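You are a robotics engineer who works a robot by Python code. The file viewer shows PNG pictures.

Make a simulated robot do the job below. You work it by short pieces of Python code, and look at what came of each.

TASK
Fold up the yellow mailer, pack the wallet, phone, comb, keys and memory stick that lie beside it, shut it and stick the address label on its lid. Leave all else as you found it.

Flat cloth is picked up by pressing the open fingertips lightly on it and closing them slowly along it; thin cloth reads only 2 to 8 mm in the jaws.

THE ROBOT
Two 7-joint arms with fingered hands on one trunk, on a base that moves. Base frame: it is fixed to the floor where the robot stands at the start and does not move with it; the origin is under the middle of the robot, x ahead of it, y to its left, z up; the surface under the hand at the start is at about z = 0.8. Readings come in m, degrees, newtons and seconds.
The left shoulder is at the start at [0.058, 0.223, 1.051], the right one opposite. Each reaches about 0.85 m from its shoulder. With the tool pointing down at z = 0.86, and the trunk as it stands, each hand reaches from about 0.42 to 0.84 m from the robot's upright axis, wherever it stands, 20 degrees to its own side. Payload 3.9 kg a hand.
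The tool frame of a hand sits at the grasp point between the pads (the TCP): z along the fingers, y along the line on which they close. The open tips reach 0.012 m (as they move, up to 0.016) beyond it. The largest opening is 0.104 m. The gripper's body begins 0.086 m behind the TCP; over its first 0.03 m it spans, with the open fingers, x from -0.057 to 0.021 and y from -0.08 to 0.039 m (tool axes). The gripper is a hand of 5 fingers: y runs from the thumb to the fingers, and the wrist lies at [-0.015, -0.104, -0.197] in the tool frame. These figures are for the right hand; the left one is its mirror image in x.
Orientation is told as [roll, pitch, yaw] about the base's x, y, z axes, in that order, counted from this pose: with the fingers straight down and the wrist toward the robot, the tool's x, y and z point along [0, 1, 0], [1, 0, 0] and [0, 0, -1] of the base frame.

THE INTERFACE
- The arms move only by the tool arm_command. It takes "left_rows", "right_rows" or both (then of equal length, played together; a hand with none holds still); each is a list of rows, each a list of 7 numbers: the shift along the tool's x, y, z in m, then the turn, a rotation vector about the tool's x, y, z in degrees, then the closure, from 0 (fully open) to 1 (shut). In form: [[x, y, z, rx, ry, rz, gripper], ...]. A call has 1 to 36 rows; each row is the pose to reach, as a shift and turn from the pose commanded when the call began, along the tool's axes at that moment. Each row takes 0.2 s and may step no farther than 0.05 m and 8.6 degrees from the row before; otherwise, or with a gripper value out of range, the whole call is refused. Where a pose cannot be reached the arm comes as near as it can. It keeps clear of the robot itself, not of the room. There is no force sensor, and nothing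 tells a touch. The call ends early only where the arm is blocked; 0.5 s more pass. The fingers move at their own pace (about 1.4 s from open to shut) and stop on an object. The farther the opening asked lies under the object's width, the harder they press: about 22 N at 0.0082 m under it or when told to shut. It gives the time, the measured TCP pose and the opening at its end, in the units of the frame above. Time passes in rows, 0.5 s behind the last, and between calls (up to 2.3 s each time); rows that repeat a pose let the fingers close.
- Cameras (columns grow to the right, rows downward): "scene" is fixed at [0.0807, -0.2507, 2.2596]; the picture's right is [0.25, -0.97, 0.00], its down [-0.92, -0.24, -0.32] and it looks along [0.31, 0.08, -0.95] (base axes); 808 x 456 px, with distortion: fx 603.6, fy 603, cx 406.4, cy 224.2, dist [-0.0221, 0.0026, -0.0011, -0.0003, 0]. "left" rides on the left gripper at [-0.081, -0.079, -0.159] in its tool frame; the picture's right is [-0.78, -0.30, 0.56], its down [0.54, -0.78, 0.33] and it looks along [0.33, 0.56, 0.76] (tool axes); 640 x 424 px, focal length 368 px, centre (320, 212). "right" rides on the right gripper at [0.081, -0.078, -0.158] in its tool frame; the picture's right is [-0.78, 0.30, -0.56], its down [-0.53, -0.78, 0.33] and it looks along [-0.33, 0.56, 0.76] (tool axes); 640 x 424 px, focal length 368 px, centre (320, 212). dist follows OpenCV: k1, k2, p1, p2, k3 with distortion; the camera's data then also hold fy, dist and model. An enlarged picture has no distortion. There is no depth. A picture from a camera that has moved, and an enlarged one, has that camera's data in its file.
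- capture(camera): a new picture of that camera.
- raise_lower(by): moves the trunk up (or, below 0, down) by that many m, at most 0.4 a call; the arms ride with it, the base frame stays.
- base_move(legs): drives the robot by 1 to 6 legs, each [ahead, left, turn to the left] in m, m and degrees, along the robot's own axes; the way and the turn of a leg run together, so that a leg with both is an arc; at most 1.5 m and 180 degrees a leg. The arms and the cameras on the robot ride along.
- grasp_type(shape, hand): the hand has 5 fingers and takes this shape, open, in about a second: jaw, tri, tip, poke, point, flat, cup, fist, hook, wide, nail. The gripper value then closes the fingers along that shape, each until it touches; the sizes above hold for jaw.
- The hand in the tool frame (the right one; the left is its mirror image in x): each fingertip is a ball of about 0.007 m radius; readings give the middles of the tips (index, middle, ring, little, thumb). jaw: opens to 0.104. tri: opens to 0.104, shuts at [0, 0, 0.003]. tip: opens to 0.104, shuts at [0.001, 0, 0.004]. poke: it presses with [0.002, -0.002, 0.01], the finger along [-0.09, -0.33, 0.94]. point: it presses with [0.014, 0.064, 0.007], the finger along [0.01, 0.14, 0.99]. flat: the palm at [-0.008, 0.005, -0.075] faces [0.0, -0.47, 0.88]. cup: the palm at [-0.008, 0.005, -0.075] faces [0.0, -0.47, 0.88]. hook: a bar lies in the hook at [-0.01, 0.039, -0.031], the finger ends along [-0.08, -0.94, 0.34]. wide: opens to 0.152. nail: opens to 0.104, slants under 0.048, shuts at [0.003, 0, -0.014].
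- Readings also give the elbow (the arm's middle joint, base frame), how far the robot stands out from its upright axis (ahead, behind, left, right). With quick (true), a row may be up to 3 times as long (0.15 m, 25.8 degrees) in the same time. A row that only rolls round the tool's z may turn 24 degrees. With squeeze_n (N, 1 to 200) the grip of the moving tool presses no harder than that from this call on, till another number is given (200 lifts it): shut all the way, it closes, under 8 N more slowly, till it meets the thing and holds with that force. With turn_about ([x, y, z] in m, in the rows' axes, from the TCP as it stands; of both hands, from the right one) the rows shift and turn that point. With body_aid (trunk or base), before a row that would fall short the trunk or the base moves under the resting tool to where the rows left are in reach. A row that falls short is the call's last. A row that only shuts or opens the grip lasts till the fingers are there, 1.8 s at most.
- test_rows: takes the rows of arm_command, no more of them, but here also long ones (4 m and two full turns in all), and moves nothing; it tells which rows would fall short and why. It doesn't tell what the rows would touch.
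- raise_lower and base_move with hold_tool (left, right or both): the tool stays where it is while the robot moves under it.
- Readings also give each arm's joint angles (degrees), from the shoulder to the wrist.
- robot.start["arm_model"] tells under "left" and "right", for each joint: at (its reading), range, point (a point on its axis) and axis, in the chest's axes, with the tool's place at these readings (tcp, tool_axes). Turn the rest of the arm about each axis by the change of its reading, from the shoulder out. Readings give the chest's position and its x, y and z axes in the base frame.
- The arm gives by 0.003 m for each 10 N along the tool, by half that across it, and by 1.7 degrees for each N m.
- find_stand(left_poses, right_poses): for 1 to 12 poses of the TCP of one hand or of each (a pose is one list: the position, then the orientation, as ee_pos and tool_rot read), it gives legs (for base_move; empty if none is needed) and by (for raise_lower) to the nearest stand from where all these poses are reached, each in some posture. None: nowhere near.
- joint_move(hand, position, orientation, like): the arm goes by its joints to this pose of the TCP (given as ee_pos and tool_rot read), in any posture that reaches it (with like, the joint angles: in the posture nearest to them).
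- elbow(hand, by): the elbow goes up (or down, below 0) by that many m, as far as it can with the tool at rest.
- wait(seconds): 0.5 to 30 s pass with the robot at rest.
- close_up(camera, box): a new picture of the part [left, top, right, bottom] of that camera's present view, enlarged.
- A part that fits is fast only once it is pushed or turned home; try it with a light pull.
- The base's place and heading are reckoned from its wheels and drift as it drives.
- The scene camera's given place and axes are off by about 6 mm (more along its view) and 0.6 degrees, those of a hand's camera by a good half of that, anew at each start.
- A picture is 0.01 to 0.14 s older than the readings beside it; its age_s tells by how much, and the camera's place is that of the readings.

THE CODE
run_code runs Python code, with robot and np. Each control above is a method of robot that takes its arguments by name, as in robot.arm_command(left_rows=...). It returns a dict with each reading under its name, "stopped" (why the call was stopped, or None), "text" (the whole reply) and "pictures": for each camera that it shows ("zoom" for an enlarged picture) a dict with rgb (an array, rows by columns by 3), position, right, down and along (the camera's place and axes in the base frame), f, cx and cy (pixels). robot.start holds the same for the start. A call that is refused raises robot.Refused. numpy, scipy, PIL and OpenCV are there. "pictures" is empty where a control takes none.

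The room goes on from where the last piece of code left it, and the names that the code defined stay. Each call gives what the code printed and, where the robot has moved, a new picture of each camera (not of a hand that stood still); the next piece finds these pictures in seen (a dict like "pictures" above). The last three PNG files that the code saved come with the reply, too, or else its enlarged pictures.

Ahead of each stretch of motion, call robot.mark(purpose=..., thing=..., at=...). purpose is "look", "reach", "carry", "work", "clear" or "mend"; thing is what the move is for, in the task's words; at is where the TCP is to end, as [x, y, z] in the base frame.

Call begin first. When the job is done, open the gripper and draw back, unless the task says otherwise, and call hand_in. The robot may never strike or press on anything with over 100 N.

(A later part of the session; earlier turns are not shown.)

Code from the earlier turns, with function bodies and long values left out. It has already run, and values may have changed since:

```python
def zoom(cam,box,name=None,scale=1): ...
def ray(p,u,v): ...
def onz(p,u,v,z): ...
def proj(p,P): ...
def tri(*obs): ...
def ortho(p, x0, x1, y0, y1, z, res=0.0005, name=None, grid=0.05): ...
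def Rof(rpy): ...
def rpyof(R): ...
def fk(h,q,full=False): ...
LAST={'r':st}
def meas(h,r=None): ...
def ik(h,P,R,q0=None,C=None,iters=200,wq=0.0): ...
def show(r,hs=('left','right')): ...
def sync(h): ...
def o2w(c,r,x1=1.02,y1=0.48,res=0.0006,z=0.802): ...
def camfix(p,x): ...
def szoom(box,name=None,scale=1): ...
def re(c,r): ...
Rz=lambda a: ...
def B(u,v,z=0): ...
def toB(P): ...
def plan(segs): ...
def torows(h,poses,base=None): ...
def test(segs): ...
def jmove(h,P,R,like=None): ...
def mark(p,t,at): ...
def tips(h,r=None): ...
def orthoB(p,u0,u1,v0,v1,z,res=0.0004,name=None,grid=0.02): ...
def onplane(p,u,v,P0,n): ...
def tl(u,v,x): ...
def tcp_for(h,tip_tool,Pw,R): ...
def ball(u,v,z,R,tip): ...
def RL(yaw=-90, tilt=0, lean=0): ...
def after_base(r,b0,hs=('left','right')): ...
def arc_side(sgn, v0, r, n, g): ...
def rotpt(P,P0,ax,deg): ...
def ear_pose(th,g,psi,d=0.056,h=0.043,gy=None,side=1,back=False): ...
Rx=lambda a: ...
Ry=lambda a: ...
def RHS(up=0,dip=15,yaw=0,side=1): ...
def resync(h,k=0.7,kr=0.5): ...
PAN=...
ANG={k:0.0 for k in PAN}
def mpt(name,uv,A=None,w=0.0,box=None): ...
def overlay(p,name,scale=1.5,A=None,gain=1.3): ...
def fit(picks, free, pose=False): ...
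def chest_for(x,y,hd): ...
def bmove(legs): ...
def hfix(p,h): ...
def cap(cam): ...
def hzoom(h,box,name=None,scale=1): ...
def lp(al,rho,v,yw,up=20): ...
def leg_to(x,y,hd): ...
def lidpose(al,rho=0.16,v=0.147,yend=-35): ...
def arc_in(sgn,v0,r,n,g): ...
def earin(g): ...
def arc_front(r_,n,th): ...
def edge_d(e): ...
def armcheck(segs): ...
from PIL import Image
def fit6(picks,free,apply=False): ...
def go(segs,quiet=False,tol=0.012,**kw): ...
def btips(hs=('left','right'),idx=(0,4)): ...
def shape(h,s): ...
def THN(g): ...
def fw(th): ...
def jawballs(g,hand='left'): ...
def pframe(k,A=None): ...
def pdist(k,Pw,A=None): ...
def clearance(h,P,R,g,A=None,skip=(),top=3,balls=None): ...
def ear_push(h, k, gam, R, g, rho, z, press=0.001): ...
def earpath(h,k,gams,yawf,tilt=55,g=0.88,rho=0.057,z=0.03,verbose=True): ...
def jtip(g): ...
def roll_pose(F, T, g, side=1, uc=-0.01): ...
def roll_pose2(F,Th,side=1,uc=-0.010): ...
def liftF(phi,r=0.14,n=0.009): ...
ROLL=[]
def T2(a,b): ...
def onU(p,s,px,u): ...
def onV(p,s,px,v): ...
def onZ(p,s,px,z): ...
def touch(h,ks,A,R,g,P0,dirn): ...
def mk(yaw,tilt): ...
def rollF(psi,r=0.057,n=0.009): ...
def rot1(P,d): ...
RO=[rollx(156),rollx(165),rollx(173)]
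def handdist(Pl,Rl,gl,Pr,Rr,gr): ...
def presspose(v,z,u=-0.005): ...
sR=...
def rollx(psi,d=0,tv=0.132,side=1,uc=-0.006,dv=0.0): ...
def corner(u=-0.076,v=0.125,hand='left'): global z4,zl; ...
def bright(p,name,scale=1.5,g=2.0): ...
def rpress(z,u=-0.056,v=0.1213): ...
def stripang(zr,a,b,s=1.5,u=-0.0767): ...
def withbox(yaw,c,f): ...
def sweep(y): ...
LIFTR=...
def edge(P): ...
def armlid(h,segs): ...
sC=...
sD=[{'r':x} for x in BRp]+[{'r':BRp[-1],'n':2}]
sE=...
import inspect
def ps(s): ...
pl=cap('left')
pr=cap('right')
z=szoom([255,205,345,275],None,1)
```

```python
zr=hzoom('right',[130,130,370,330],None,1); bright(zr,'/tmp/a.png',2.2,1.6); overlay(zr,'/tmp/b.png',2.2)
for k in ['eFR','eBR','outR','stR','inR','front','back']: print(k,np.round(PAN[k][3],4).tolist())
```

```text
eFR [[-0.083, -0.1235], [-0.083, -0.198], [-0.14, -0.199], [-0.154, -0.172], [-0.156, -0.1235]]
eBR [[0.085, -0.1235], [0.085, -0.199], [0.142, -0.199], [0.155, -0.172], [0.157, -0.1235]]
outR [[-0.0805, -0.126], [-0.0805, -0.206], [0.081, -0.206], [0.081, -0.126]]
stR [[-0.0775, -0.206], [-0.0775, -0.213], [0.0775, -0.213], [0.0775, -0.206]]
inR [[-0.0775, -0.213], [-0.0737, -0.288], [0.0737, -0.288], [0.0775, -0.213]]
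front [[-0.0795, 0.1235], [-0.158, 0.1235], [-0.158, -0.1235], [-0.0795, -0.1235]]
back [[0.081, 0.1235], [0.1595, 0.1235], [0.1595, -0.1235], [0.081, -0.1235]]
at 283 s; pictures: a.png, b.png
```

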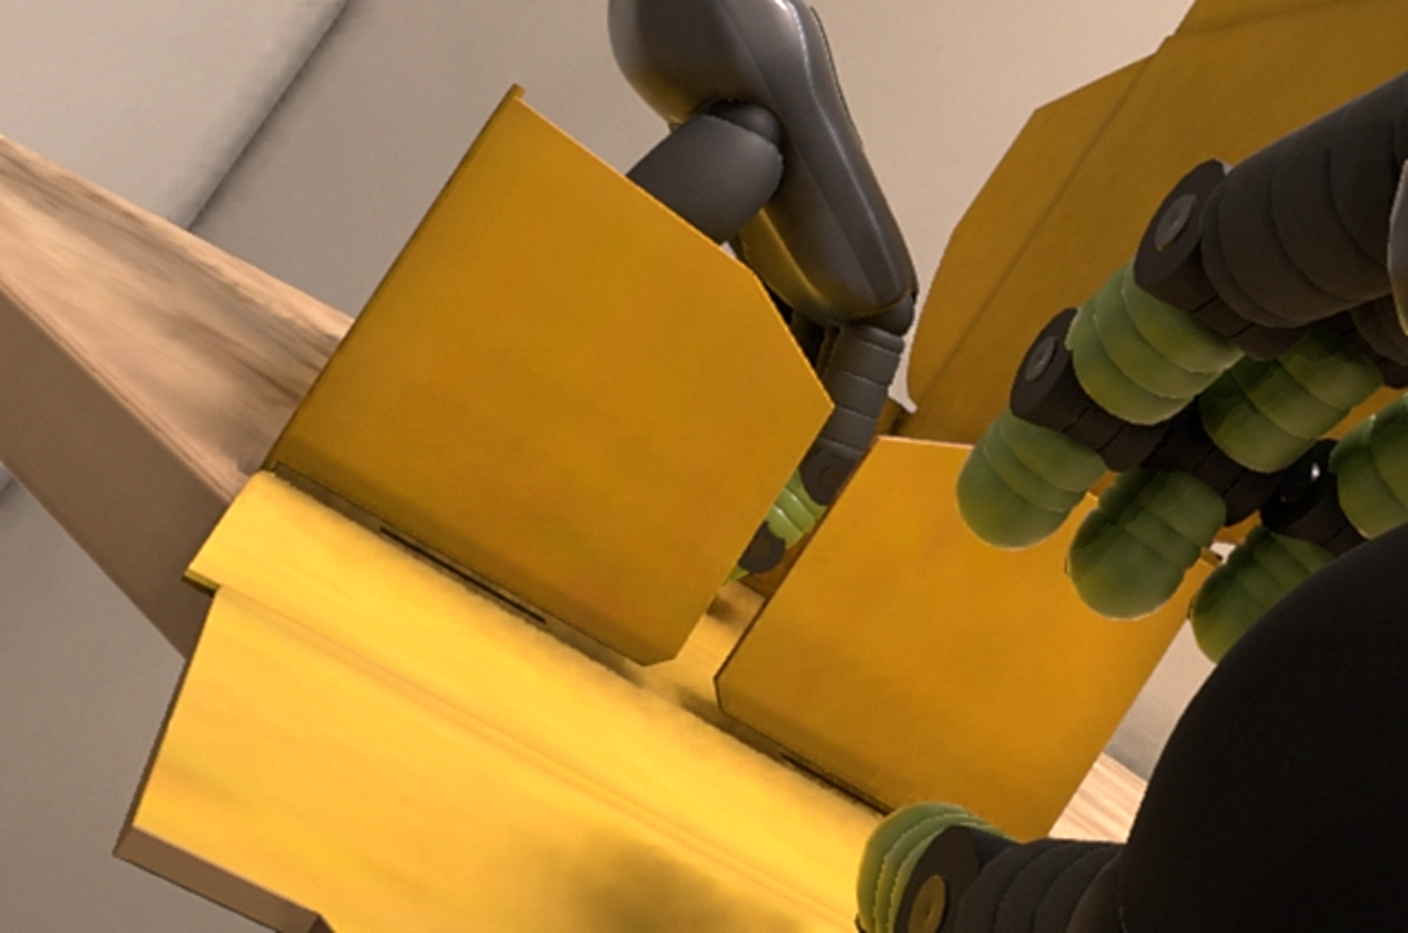

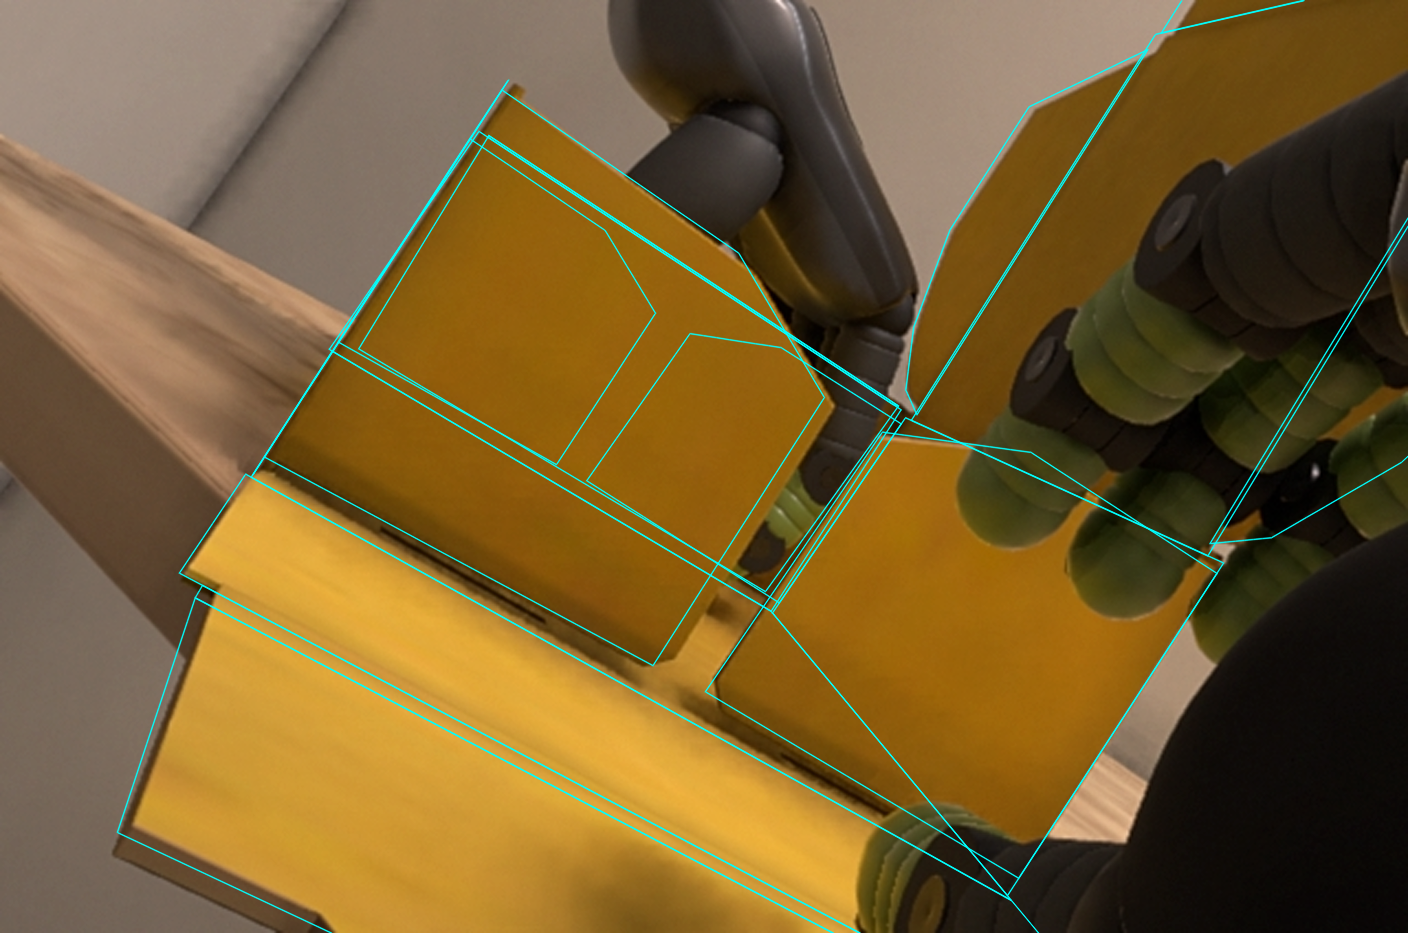

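```python
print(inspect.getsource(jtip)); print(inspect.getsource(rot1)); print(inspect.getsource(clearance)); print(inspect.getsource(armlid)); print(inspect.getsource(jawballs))
def tipsB(P,R,g):
    f,t=jtip(g); return toB(P+R@np.array([0.006,f[0],f[1]])).round(4), toB(P+R@np.array([0,t[0],t[1]])).round(4)
for P,R,g in [s['r'] for s in sE[3:]]+list(LIFTR): print(toB(P).round(4),np.round(rpyof(R),1),round(g,2),tipsB(P,R,g))
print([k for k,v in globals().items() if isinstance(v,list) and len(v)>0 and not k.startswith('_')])
```

```text
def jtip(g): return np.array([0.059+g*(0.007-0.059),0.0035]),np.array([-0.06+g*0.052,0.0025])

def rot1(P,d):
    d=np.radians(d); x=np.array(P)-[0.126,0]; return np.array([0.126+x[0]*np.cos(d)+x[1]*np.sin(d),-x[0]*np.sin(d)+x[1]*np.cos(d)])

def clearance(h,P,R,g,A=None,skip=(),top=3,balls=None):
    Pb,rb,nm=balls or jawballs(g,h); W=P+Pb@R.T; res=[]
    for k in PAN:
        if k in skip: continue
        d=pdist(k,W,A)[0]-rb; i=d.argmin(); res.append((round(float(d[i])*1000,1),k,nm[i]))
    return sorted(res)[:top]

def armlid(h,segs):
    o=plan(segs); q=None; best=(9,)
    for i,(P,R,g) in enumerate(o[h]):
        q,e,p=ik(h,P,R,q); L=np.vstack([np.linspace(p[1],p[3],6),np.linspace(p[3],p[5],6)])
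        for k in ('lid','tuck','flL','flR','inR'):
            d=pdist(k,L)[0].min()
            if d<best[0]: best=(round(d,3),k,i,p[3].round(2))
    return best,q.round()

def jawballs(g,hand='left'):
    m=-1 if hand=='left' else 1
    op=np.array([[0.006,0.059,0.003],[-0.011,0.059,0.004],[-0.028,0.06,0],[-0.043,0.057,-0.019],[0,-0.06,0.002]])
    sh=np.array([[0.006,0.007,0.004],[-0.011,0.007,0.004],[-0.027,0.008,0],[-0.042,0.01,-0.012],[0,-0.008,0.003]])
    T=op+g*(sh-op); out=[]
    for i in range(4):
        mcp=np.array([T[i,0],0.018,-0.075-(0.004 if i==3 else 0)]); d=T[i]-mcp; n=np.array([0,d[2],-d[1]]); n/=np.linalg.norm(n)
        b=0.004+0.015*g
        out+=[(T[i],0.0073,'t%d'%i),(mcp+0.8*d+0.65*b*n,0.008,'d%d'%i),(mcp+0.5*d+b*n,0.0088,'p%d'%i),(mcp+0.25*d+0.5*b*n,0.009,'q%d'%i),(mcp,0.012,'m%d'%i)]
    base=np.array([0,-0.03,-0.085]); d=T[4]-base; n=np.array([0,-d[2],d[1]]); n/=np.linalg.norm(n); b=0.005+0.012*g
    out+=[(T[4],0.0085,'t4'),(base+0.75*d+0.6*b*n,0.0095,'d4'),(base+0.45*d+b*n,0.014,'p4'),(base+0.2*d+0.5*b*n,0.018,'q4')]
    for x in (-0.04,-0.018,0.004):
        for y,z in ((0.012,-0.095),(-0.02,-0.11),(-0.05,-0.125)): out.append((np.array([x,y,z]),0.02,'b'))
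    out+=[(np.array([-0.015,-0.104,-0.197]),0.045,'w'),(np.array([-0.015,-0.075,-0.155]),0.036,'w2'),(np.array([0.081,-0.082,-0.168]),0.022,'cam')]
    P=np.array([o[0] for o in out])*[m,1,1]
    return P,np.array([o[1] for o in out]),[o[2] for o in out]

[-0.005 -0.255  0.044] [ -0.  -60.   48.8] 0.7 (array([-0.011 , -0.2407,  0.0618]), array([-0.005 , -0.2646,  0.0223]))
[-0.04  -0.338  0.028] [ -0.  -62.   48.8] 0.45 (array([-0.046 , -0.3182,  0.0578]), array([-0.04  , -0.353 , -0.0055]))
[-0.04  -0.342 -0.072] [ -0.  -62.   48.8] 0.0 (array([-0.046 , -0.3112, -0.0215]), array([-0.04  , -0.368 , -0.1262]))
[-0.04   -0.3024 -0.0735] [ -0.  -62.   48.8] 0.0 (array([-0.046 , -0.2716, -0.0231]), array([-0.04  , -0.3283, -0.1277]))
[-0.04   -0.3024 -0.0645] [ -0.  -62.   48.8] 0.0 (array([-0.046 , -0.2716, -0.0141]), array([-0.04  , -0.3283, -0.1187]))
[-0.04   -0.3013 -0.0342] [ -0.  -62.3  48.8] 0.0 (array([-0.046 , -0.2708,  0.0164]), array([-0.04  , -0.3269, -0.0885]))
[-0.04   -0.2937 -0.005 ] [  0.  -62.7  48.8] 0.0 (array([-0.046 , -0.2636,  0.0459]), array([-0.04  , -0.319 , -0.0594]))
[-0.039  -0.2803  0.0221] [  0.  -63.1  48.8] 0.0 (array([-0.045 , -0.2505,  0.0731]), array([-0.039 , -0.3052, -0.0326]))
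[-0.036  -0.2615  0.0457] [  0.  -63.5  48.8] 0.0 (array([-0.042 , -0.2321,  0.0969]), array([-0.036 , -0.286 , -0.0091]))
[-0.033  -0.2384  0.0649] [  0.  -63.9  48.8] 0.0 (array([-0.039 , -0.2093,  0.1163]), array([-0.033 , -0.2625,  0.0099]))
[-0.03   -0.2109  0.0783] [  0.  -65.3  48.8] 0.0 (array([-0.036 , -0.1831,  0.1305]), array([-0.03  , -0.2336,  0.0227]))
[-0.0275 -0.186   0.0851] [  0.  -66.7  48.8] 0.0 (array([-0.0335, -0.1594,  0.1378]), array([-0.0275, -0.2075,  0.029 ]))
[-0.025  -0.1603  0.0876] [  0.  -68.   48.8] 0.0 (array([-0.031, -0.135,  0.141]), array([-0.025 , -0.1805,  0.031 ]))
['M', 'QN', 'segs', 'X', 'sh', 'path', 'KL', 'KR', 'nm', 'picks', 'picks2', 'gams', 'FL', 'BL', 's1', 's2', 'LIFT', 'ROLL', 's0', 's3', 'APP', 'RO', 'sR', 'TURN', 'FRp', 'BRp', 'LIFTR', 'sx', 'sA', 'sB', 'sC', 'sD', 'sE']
at 283 s; pictures: none, as the robot has not moved
```

```python
def desc(P,R,g):
    print(np.round(P,3),np.round(rpyof(R),1),round(g,2))
print(len(ROLL),len(RO),len(sR))
for n in ['ROLL','RO']:
    print(n)
    for x in globals()[n]:
        if isinstance(x,dict): print({k:(np.round(v[0],3),np.round(rpyof(v[1]),1),round(v[2],2)) if k in 'lr' else v for k,v in x.items()})
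        else: desc(*x)
for psi in range(0,181,15):
    print(psi,rollF(psi).round(4))
for psi in [110,125,140,155,170]:
    P,R,g=rollx(psi,side=-1,uc=-0.015); print(psi,toB(P).round(4),np.round(rpyof(R),1),round(g,2),tipsB(P,R,g))
```

```text
6 3 4
ROLL
[0.471 0.196 0.879] [  0.  -47.7   1. ] 0.14
[0.473 0.196 0.873] [  0.  -39.3   1. ] 0.18
[0.475 0.196 0.865] [  0.  -31.1   1. ] 0.25
[0.474 0.196 0.858] [  0.  -23.7   1. ] 0.34
[0.471 0.196 0.852] [  0.  -16.4   1. ] 0.43
[0.467 0.196 0.847] [-0.  -9.3  1. ] 0.54
RO
[0.464 0.2   0.844] [ 0.  -8.1  2.2] 0.72
[0.461 0.2   0.842] [-0.  -5.1  2.2] 0.79
[0.457 0.199 0.841] [-0.  -3.1  2.2] 0.85
0 [0.135 0.145]
15 [0.119  0.1453]
30 [0.1035 0.1416]
45 [0.0894 0.1341]
60 [0.0776 0.1234]
75 [0.069 0.11 ]
90 [0.0641 0.0949]
105 [0.0631 0.0792]
120 [0.0661 0.0638]
135 [0.0729 0.0497]
150 [0.0829 0.0379]
165 [0.0956 0.0292]
180 [0.11  0.024]
110 [-0.015  -0.1054  0.0591] [  0.  -36.3  48.8] 0.47 (array([-0.021 , -0.0755,  0.0767]), array([-0.015 , -0.1326,  0.0361]))
125 [-0.015  -0.1055  0.0514] [  0.  -28.5  48.8] 0.54 (array([-0.021 , -0.0766,  0.0632]), array([-0.015 , -0.1325,  0.0339]))
140 [-0.015  -0.1075  0.0438] [ -0.  -20.6  48.8] 0.63 (array([-0.021 , -0.0815,  0.0499]), array([-0.015 , -0.1324,  0.0318]))
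155 [-0.015  -0.1113  0.0368] [  0.  -12.5  48.8] 0.73 (array([-0.021 , -0.0901,  0.038 ]), array([-0.015 , -0.1322,  0.0296]))
170 [-0.015  -0.1168  0.031 ] [ 0.  -3.9 48.8] 0.86 (array([-0.021 , -0.102 ,  0.0285]), array([-0.015 , -0.1321,  0.0275]))
at 283 s; pictures: none, as the robot has not moved
```

```python
ANG.update(eFR=88,eBR=88,front=89,back=89)
RR=[]
for psi,tv,tz in [(15,0.174,0.031),(30,0.166,0.032),(45,0.158,0.033),(60,0.150,0.034),(75,0.144,0.035),(90,0.138,0.036)]:
    r=np.interp(psi,[45,105],[0.057,0.044])
    RR.append(roll_pose2(rollF(psi,r=r,n=0.008),(tv,tz),-1,np.interp(psi,[0,60],[-0.025,-0.015])))
for psi in [105,120,135,150,165,175]: RR.append(rollx(psi,side=-1,uc=-0.015))
psis=[15,30,45,60,75,90,105,120,135,150,165,175]
for psi,(P,R,g) in zip(psis,RR):
    A=dict(ANG); A.update(outR=90,stR=psi/2,inR=psi/2)
    print(psi,toB(P).round(4),np.round(rpyof(R),1),round(g,2),tipsB(P,R,g),clearance('right',P,R,g,A,top=3))
s1=sE[4:]+[{'r':x} for x in LIFTR]+[{'r':x} for x in RR[:5]]
test(s1+[{'r':x} for x in RR[5:]])
print(armlid('right',s1+[{'r':x} for x in RR[5:]]))
show(LAST['r'],['left','right'])
```

```text
15 [-0.0225 -0.1472  0.0936] [ -0.  -63.9  48.8] 0.0 (array([-0.0285, -0.1181,  0.1451]), array([-0.0225, -0.1714,  0.0387])) [(-1.0, 'inR', 't1'), (35.8, 'outR', 't4'), (36.3, 'eFR', 't4')]
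30 [-0.02   -0.1353  0.0919] [ -0.  -59.9  48.8] 0.0 (array([-0.026 , -0.1026,  0.1411]), array([-0.02  , -0.1632,  0.0387])) [(-0.8, 'inR', 't1'), (27.7, 'outR', 't4'), (28.1, 'eFR', 't4')]
45 [-0.0175 -0.1251  0.0869] [  0.  -55.4  48.8] 0.0 (array([-0.0235, -0.0887,  0.1334]), array([-0.0175, -0.1571,  0.0361])) [(-0.6, 'inR', 't1'), (21.5, 'outR', 't4'), (21.8, 'eFR', 't4')]
60 [-0.015  -0.1174  0.08  ] [  0.  -51.1  48.8] 0.07 (array([-0.021 , -0.08  ,  0.1209]), array([-0.015 , -0.1508,  0.0346])) [(-0.4, 'inR', 't1'), (15.1, 'outR', 't4'), (15.3, 'eFR', 't4')]
75 [-0.015  -0.1117  0.074 ] [ -0.  -46.4  48.8] 0.18 (array([-0.021 , -0.075 ,  0.1074]), array([-0.015 , -0.1447,  0.0357])) [(-0.3, 'inR', 't1'), (9.0, 'outR', 't4'), (9.2, 'eFR', 't4')]
90 [-0.015  -0.1079  0.0679] [ -0.  -42.1  48.8] 0.31 (array([-0.021 , -0.0738,  0.0939]), array([-0.015 , -0.1387,  0.0367])) [(-0.2, 'inR', 't1'), (2.8, 'outR', 't4'), (3.0, 'eFR', 't4')]
105 [-0.015  -0.1058  0.0616] [ -0.  -38.9  48.8] 0.45 (array([-0.021 , -0.076 ,  0.0811]), array([-0.015 , -0.1326,  0.0368])) [(-3.3, 'outR', 't4'), (-3.1, 'eFR', 't4'), (-0.6, 'inR', 't1')]
120 [-0.015  -0.1053  0.054 ] [ -0.  -31.1  48.8] 0.51 (array([-0.021 , -0.0758,  0.0677]), array([-0.015 , -0.1325,  0.0347])) [(-3.5, 'outR', 't4'), (-3.3, 'eFR', 't4'), (-0.7, 'inR', 't1')]
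135 [-0.015  -0.1066  0.0463] [  0.  -23.3  48.8] 0.59 (array([-0.021 , -0.0794,  0.0542]), array([-0.015 , -0.1324,  0.0325])) [(-3.6, 'outR', 't4'), (-3.4, 'eFR', 't4'), (-0.8, 'inR', 't1')]
150 [-0.015  -0.1099  0.0391] [  0.  -15.2  48.8] 0.69 (array([-0.021 , -0.0868,  0.0417]), array([-0.015 , -0.1323,  0.0304])) [(-3.8, 'outR', 't4'), (-3.6, 'eFR', 't4'), (-0.9, 'inR', 't1')]
165 [-0.015  -0.1148  0.0328] [ 0.  -6.8 48.8] 0.81 (array([-0.021 , -0.0977,  0.0313]), array([-0.015 , -0.1321,  0.0282])) [(-3.9, 'outR', 't4'), (-3.7, 'eFR', 't4'), (-1.1, 'inR', 't1')]
175 [-0.015  -0.1189  0.0294] [ 0.  -0.7 48.8] 0.9 (array([-0.021 , -0.1066,  0.026 ]), array([-0.015 , -0.132 ,  0.0267])) [(-4.0, 'outR', 't4'), (-3.8, 'eFR', 't4'), (-1.3, 'inR', 't1')]
29 rows: every row is in reach
right fingertips at the last pose, as now bent (base frame): [[0.451, 0.115, 0.831], [0.464, 0.104, 0.831], [0.476, 0.093, 0.835], [0.488, 0.085, 0.847], [0.425, 0.076, 0.831]]
((np.float64(0.091), 'flR', 28, array([ 0.4 , -0.26,  1.18])), array([ 104.,   27., -123.,  108.,   47.,  -42.,   78.]))
left [0.5327 0.1839 0.8145] [-4.5, 0.2, -33.0] gap 0.0338 err mm [ 3.9 -1.9 10. ] deg [ 0.1 -0.7  0.2] q [88.6, 18.1, -105.9, 62.6, 108.1, -36.7, -15.5]
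right [ 0.3574 -0.015   0.8448] [0.0, -59.9, 49.1] gap 0.0294 err mm [-0.4 -0.9 -2.2] deg [-0.1  0.1  0.3] q [57.6, 57.7, -119.4, 126.3, -79.6, -69.0, 124.5]
at 283 s; pictures: scene
```

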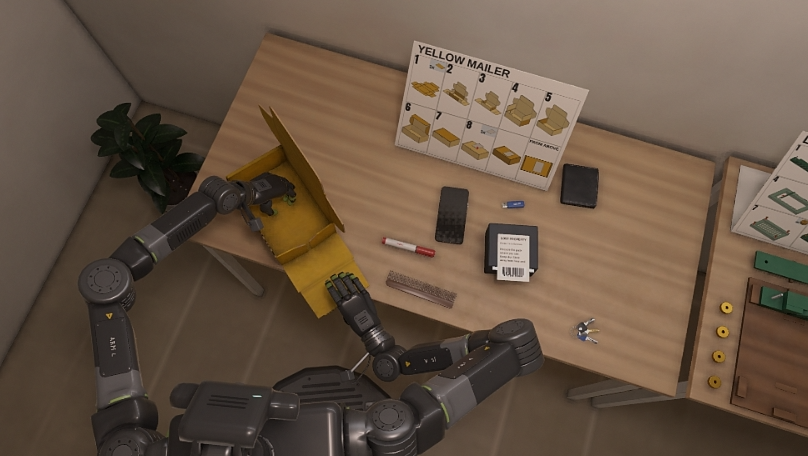

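```python
Pl,Rl_=meas('left',LAST['r'])[:2]
print([handdist(Pl,Rl_,0.66,*x) for x in RR])
for s in sE[4:]:
    P,R,g=s['r']; Pb,rb,nm=jawballs(g,'right'); W=P+Pb@R.T; m=(W[:,2]-rb<0.803)&(W[:,2]+rb>0.76)
    print((edge(W)+rb)[m].max().round(4) if m.any() else None)
mark('reach','yellow mailer: right side wall',sE[-1]['r'][0])
go(sE[4:],tol=0.02)
mark('work','yellow mailer: raise right side wall',LIFTR[-1][0])
go([{'r':x} for x in LIFTR],tol=0.02)
ANG.update(outR=90)
pr=cap('right'); overlay(pr,'/tmp/r.png',2)
z=szoom([245,195,355,295],None,1); overlay(z,'/tmp/z.png',1.8)
pl=cap('left'); overlay(pl,'/tmp/l.png',2)
```

```text
[(np.float64(49.3), 'cam', 't0'), (np.float64(44.7), 'cam', 't0'), (np.float64(46.3), 'cam', 't0'), (np.float64(53.1), 'cam', 'd0'), (np.float64(57.9), 'cam', 'p0'), (np.float64(59.5), 'cam', 'p0'), (np.float64(62.1), 'q4', 't0'), (np.float64(61.2), 'cam', 'b'), (np.float64(55.0), 'cam', 'b'), (np.float64(51.2), 'cam', 'b'), (np.float64(49.5), 'cam', 'b'), (np.float64(49.3), 'cam', 'b')]
-0.0905
-0.0448
-0.0204
right [ 0.2987 -0.0272  0.7314] [0.2, -61.7, 48.8] gap 0.0961 err mm [-1.5 -0.5  1.9] deg [-0.2  0.3  0.2] q [39.1, 46.1, -119.5, 105.0, -93.0, -81.2, 131.5]
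right [0.4056 0.0683 0.8946] [0.4, -67.9, 48.8] gap 0.0974 err mm [ 0.5 -2.   4. ] deg [0.  0.2 0.4] q [59.4, 46.0, -108.1, 119.2, -73.2, -66.9, 122.2]
at 290 s; pictures: scene, right, r.png, z.png, l.png
```

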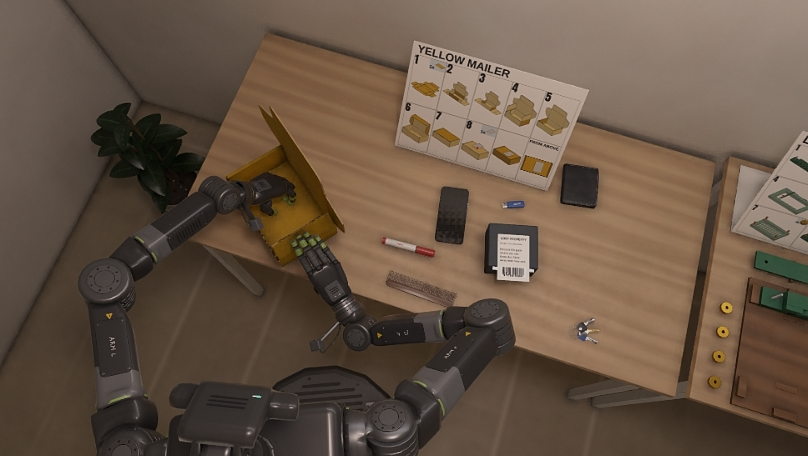

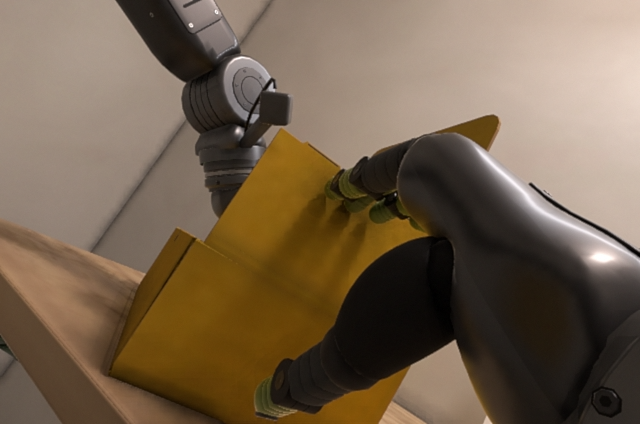

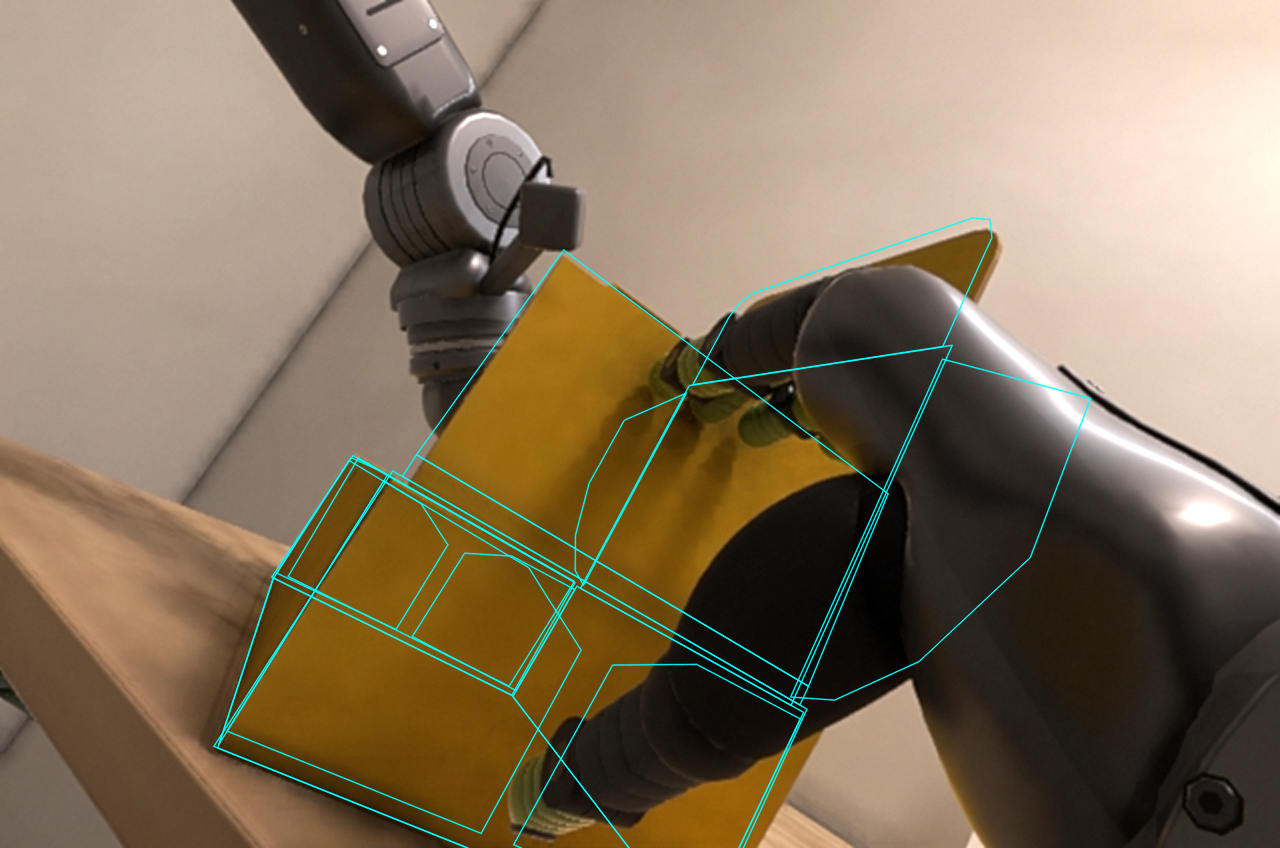

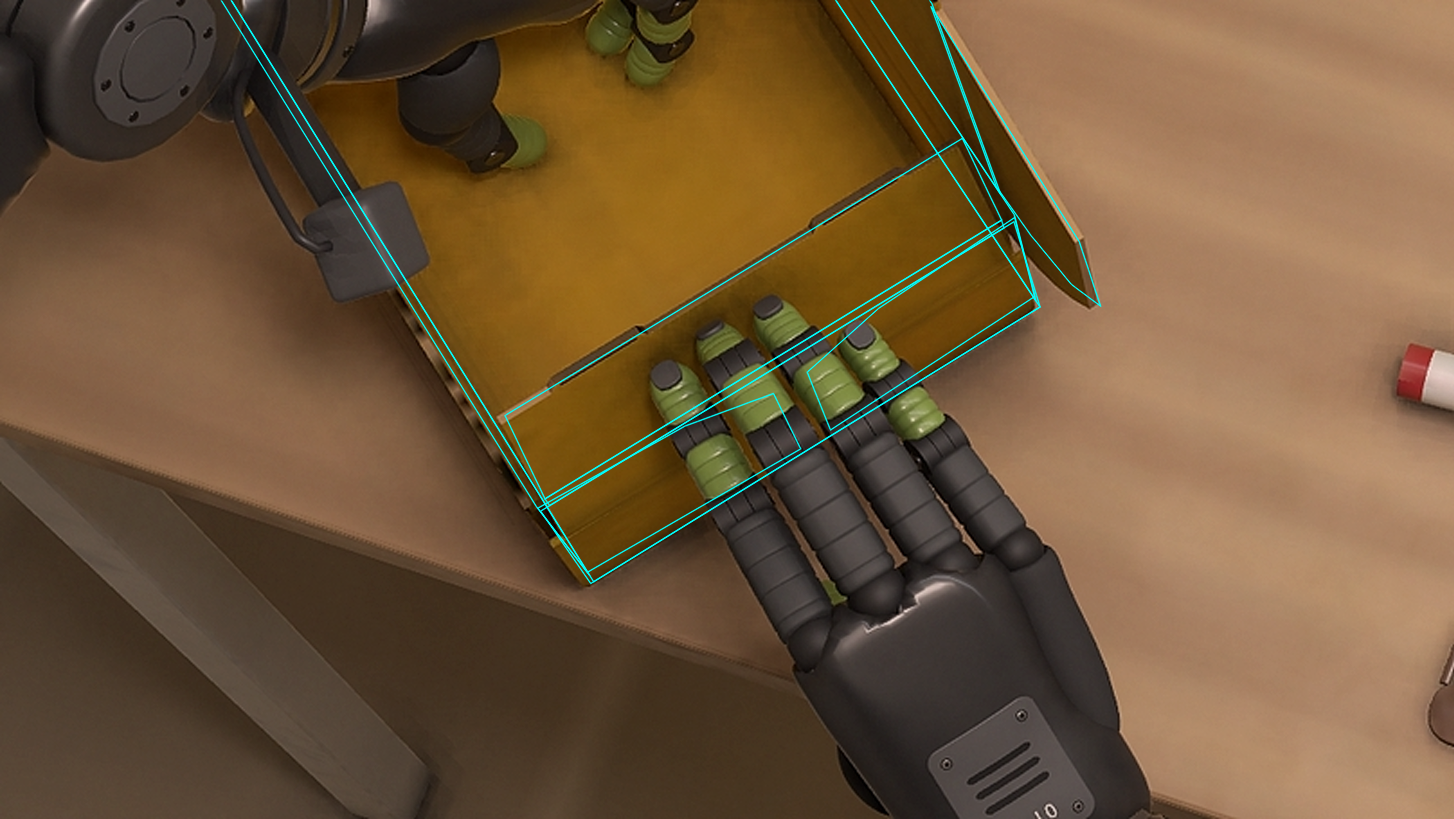

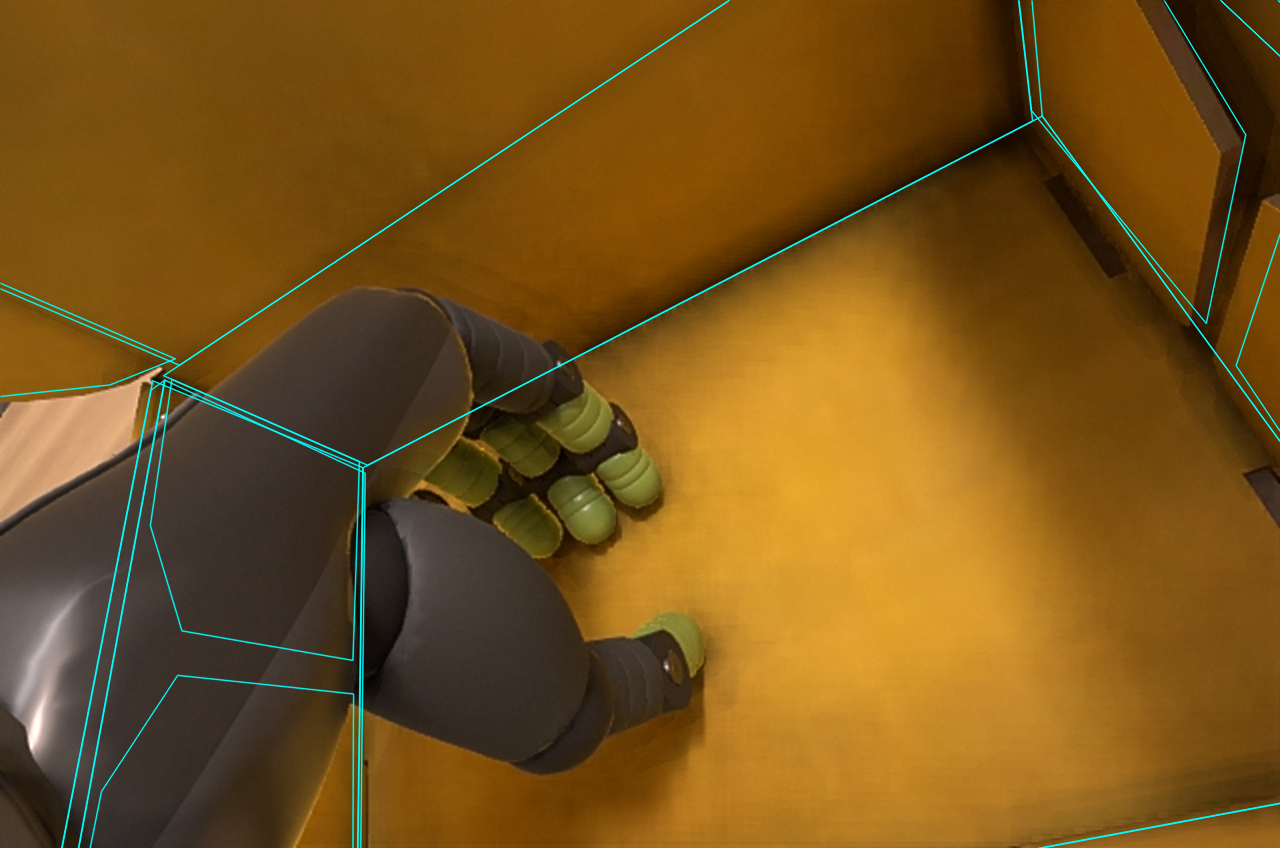

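```python
mark('work','yellow mailer: roll right inner flap',RR[-1][0])
go([{'r':x} for x in RR[:5]]+[{'r':RR[5],'n':2}],tol=0.02)
btips(['right'])
ANG.update(outR=90,stR=45,inR=45)
pr=cap('right'); overlay(pr,'/tmp/r.png',2)
z=szoom([245,195,355,295],None,1); overlay(z,'/tmp/z.png',1.8)
c=proj(pr,B(-0.078,-0.125,0.075)[None])[0]
zr=hzoom('right',[int(c[0]-70),int(c[1]-50),int(c[0]+90),int(c[1]+70)],None,1); bright(zr,'/tmp/a.png',2,1.5)
```

```text
right [0.4471 0.1019 0.8734] [0.3, -42.1, 48.8] gap 0.0741 err mm [-0.1 -1.3  2.5] deg [0.2 0.1 0.2] q [74.7, 42.4, -106.2, 119.7, -27.0, -52.9, 103.4]
right [array([-0.0207, -0.0732,  0.0973]), array([-0.0137, -0.1395,  0.039 ])]
at 292 s; pictures: scene, right, r.png, z.png, a.png
```

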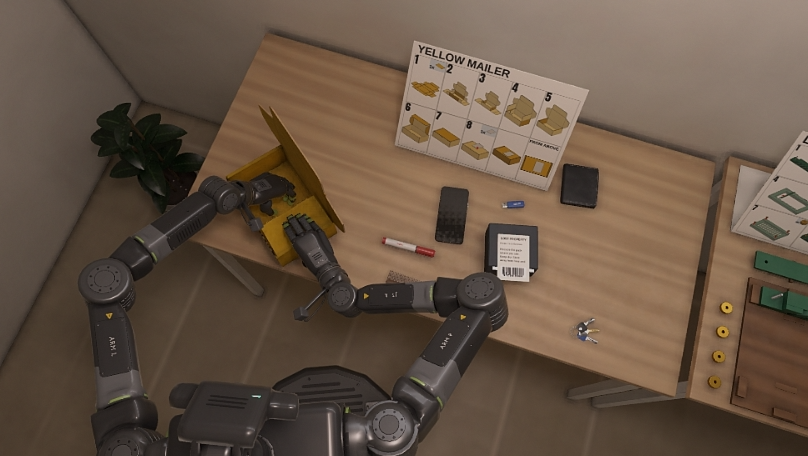

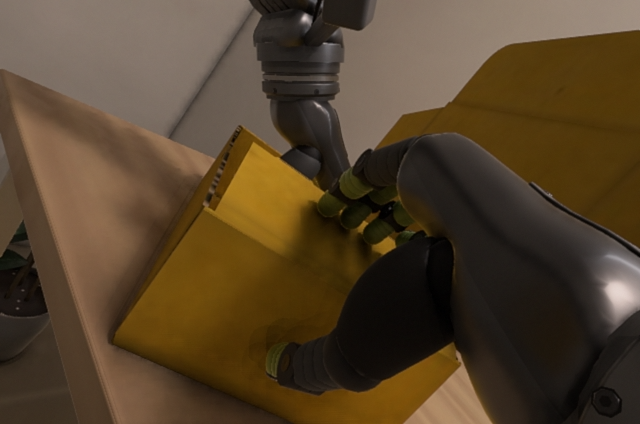

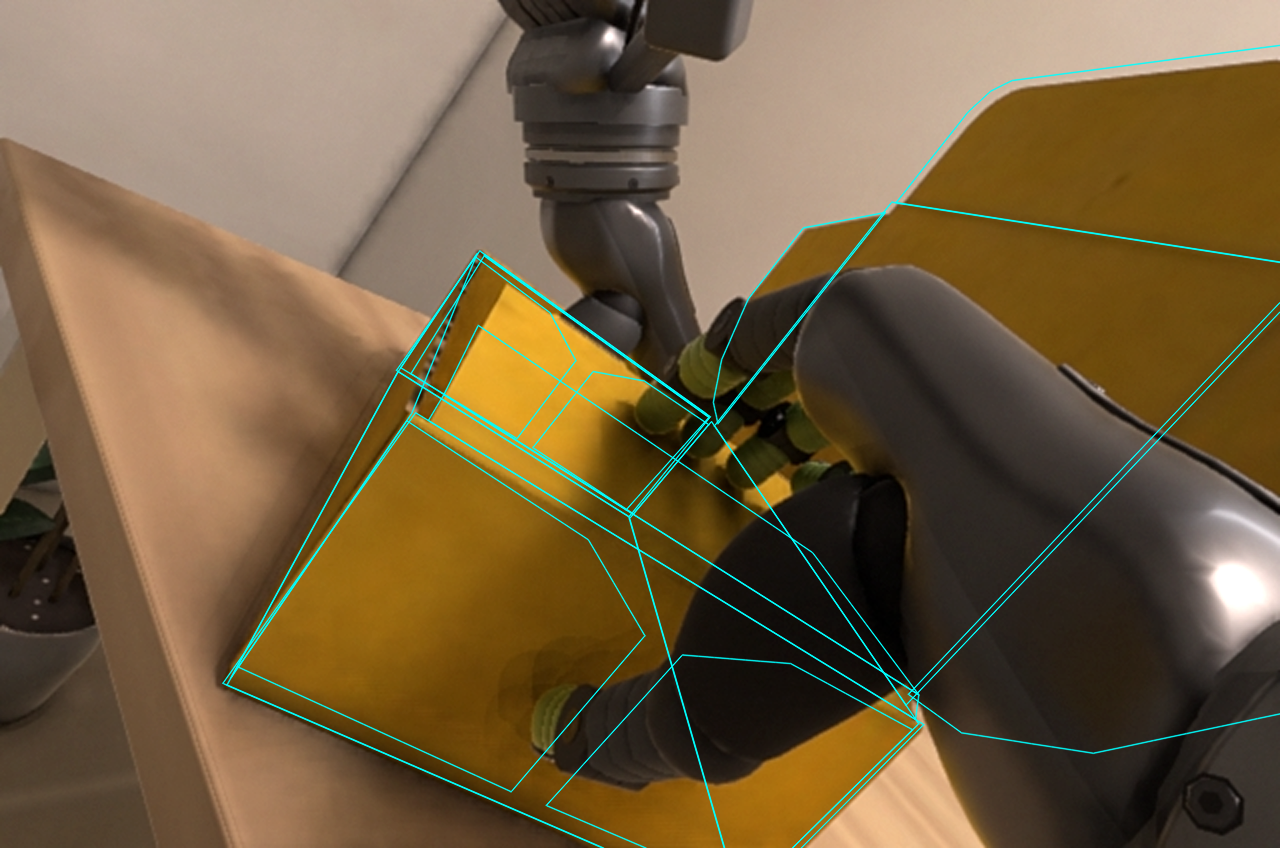

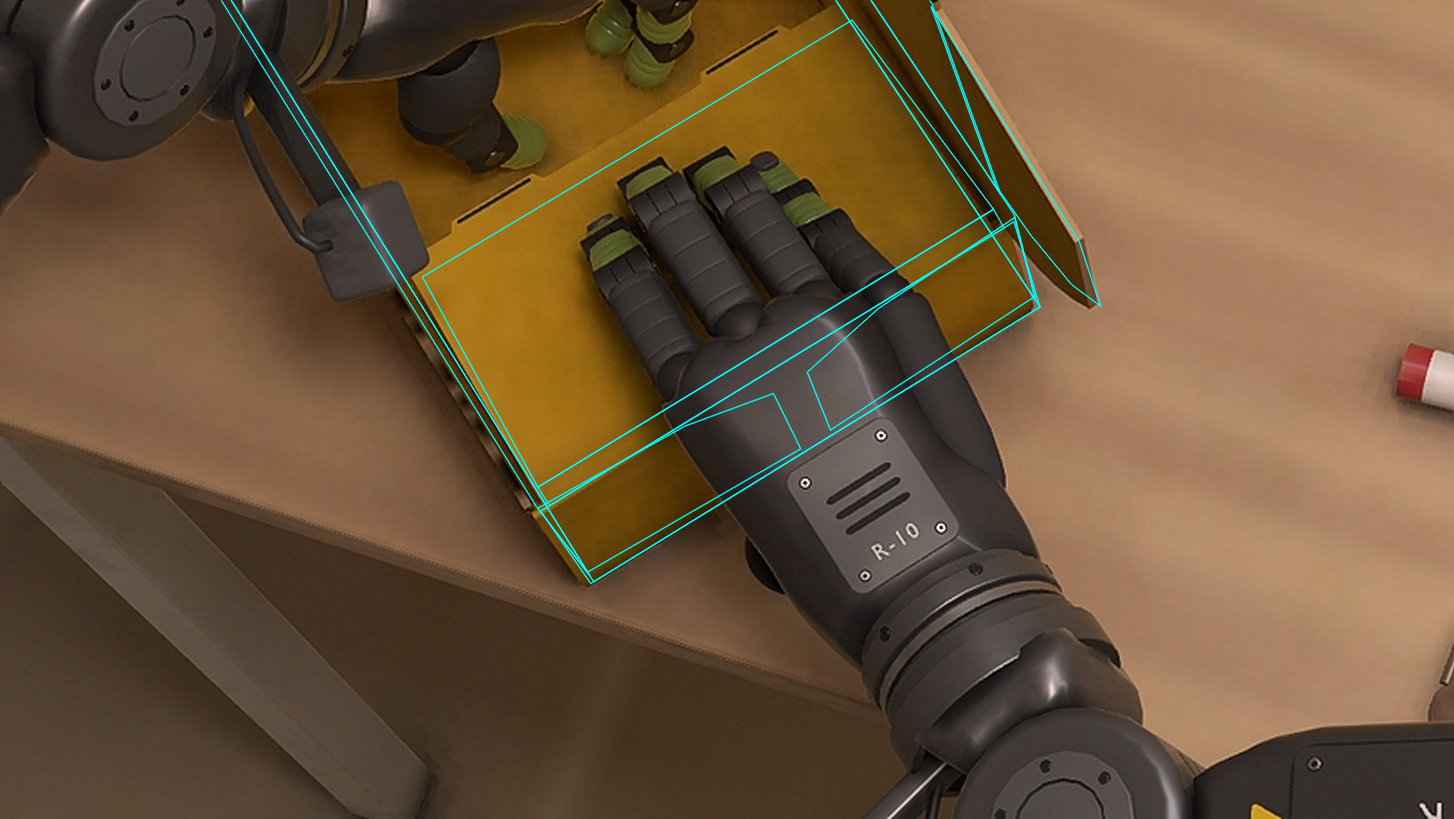

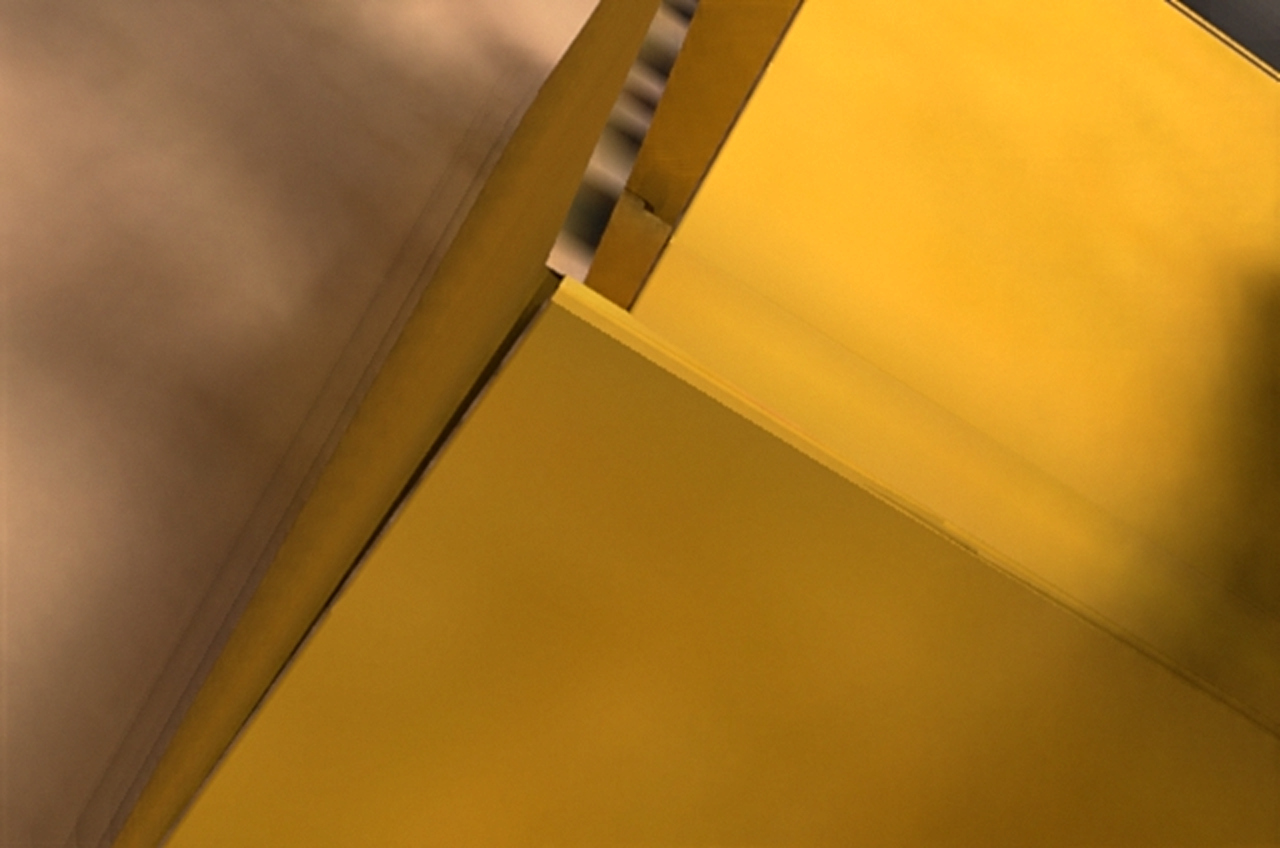

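```python
go([{'r':x,'n':2} for x in RR[6:9]],tol=0.02)
btips(['right'])
ANG.update(outR=90,stR=67,inR=66)
def looks():
    global pr,z,zr,pl
    pr=cap('right')
    c=proj(pr,B(-0.078,-0.125,0.075)[None])[0]
    zr=hzoom('right',[int(c[0]-50),int(c[1]-40),int(c[0]+70),int(c[1]+50)],None,1); bright(zr,'/tmp/a.png',2,1.5)
    z=szoom([255,205,345,275],None,1); bright(z,'/tmp/z.png',1.8,1.4)
    pl=cap('left'); overlay(pl,'/tmp/l.png',2)
looks()
```

```text
right [0.4467 0.1022 0.8512] [0.3, -23.0, 48.9] gap 0.0477 err mm [-1.3 -1.9  1.9] deg [-0.   0.4  0.2] q [87.7, 37.3, -111.8, 116.6, 6.1, -49.1, 92.0]
right [array([-0.0204, -0.0783,  0.057 ]), array([-0.0146, -0.1339,  0.0347])]
at 293 s; pictures: scene, right, a.png, z.png, l.png
```

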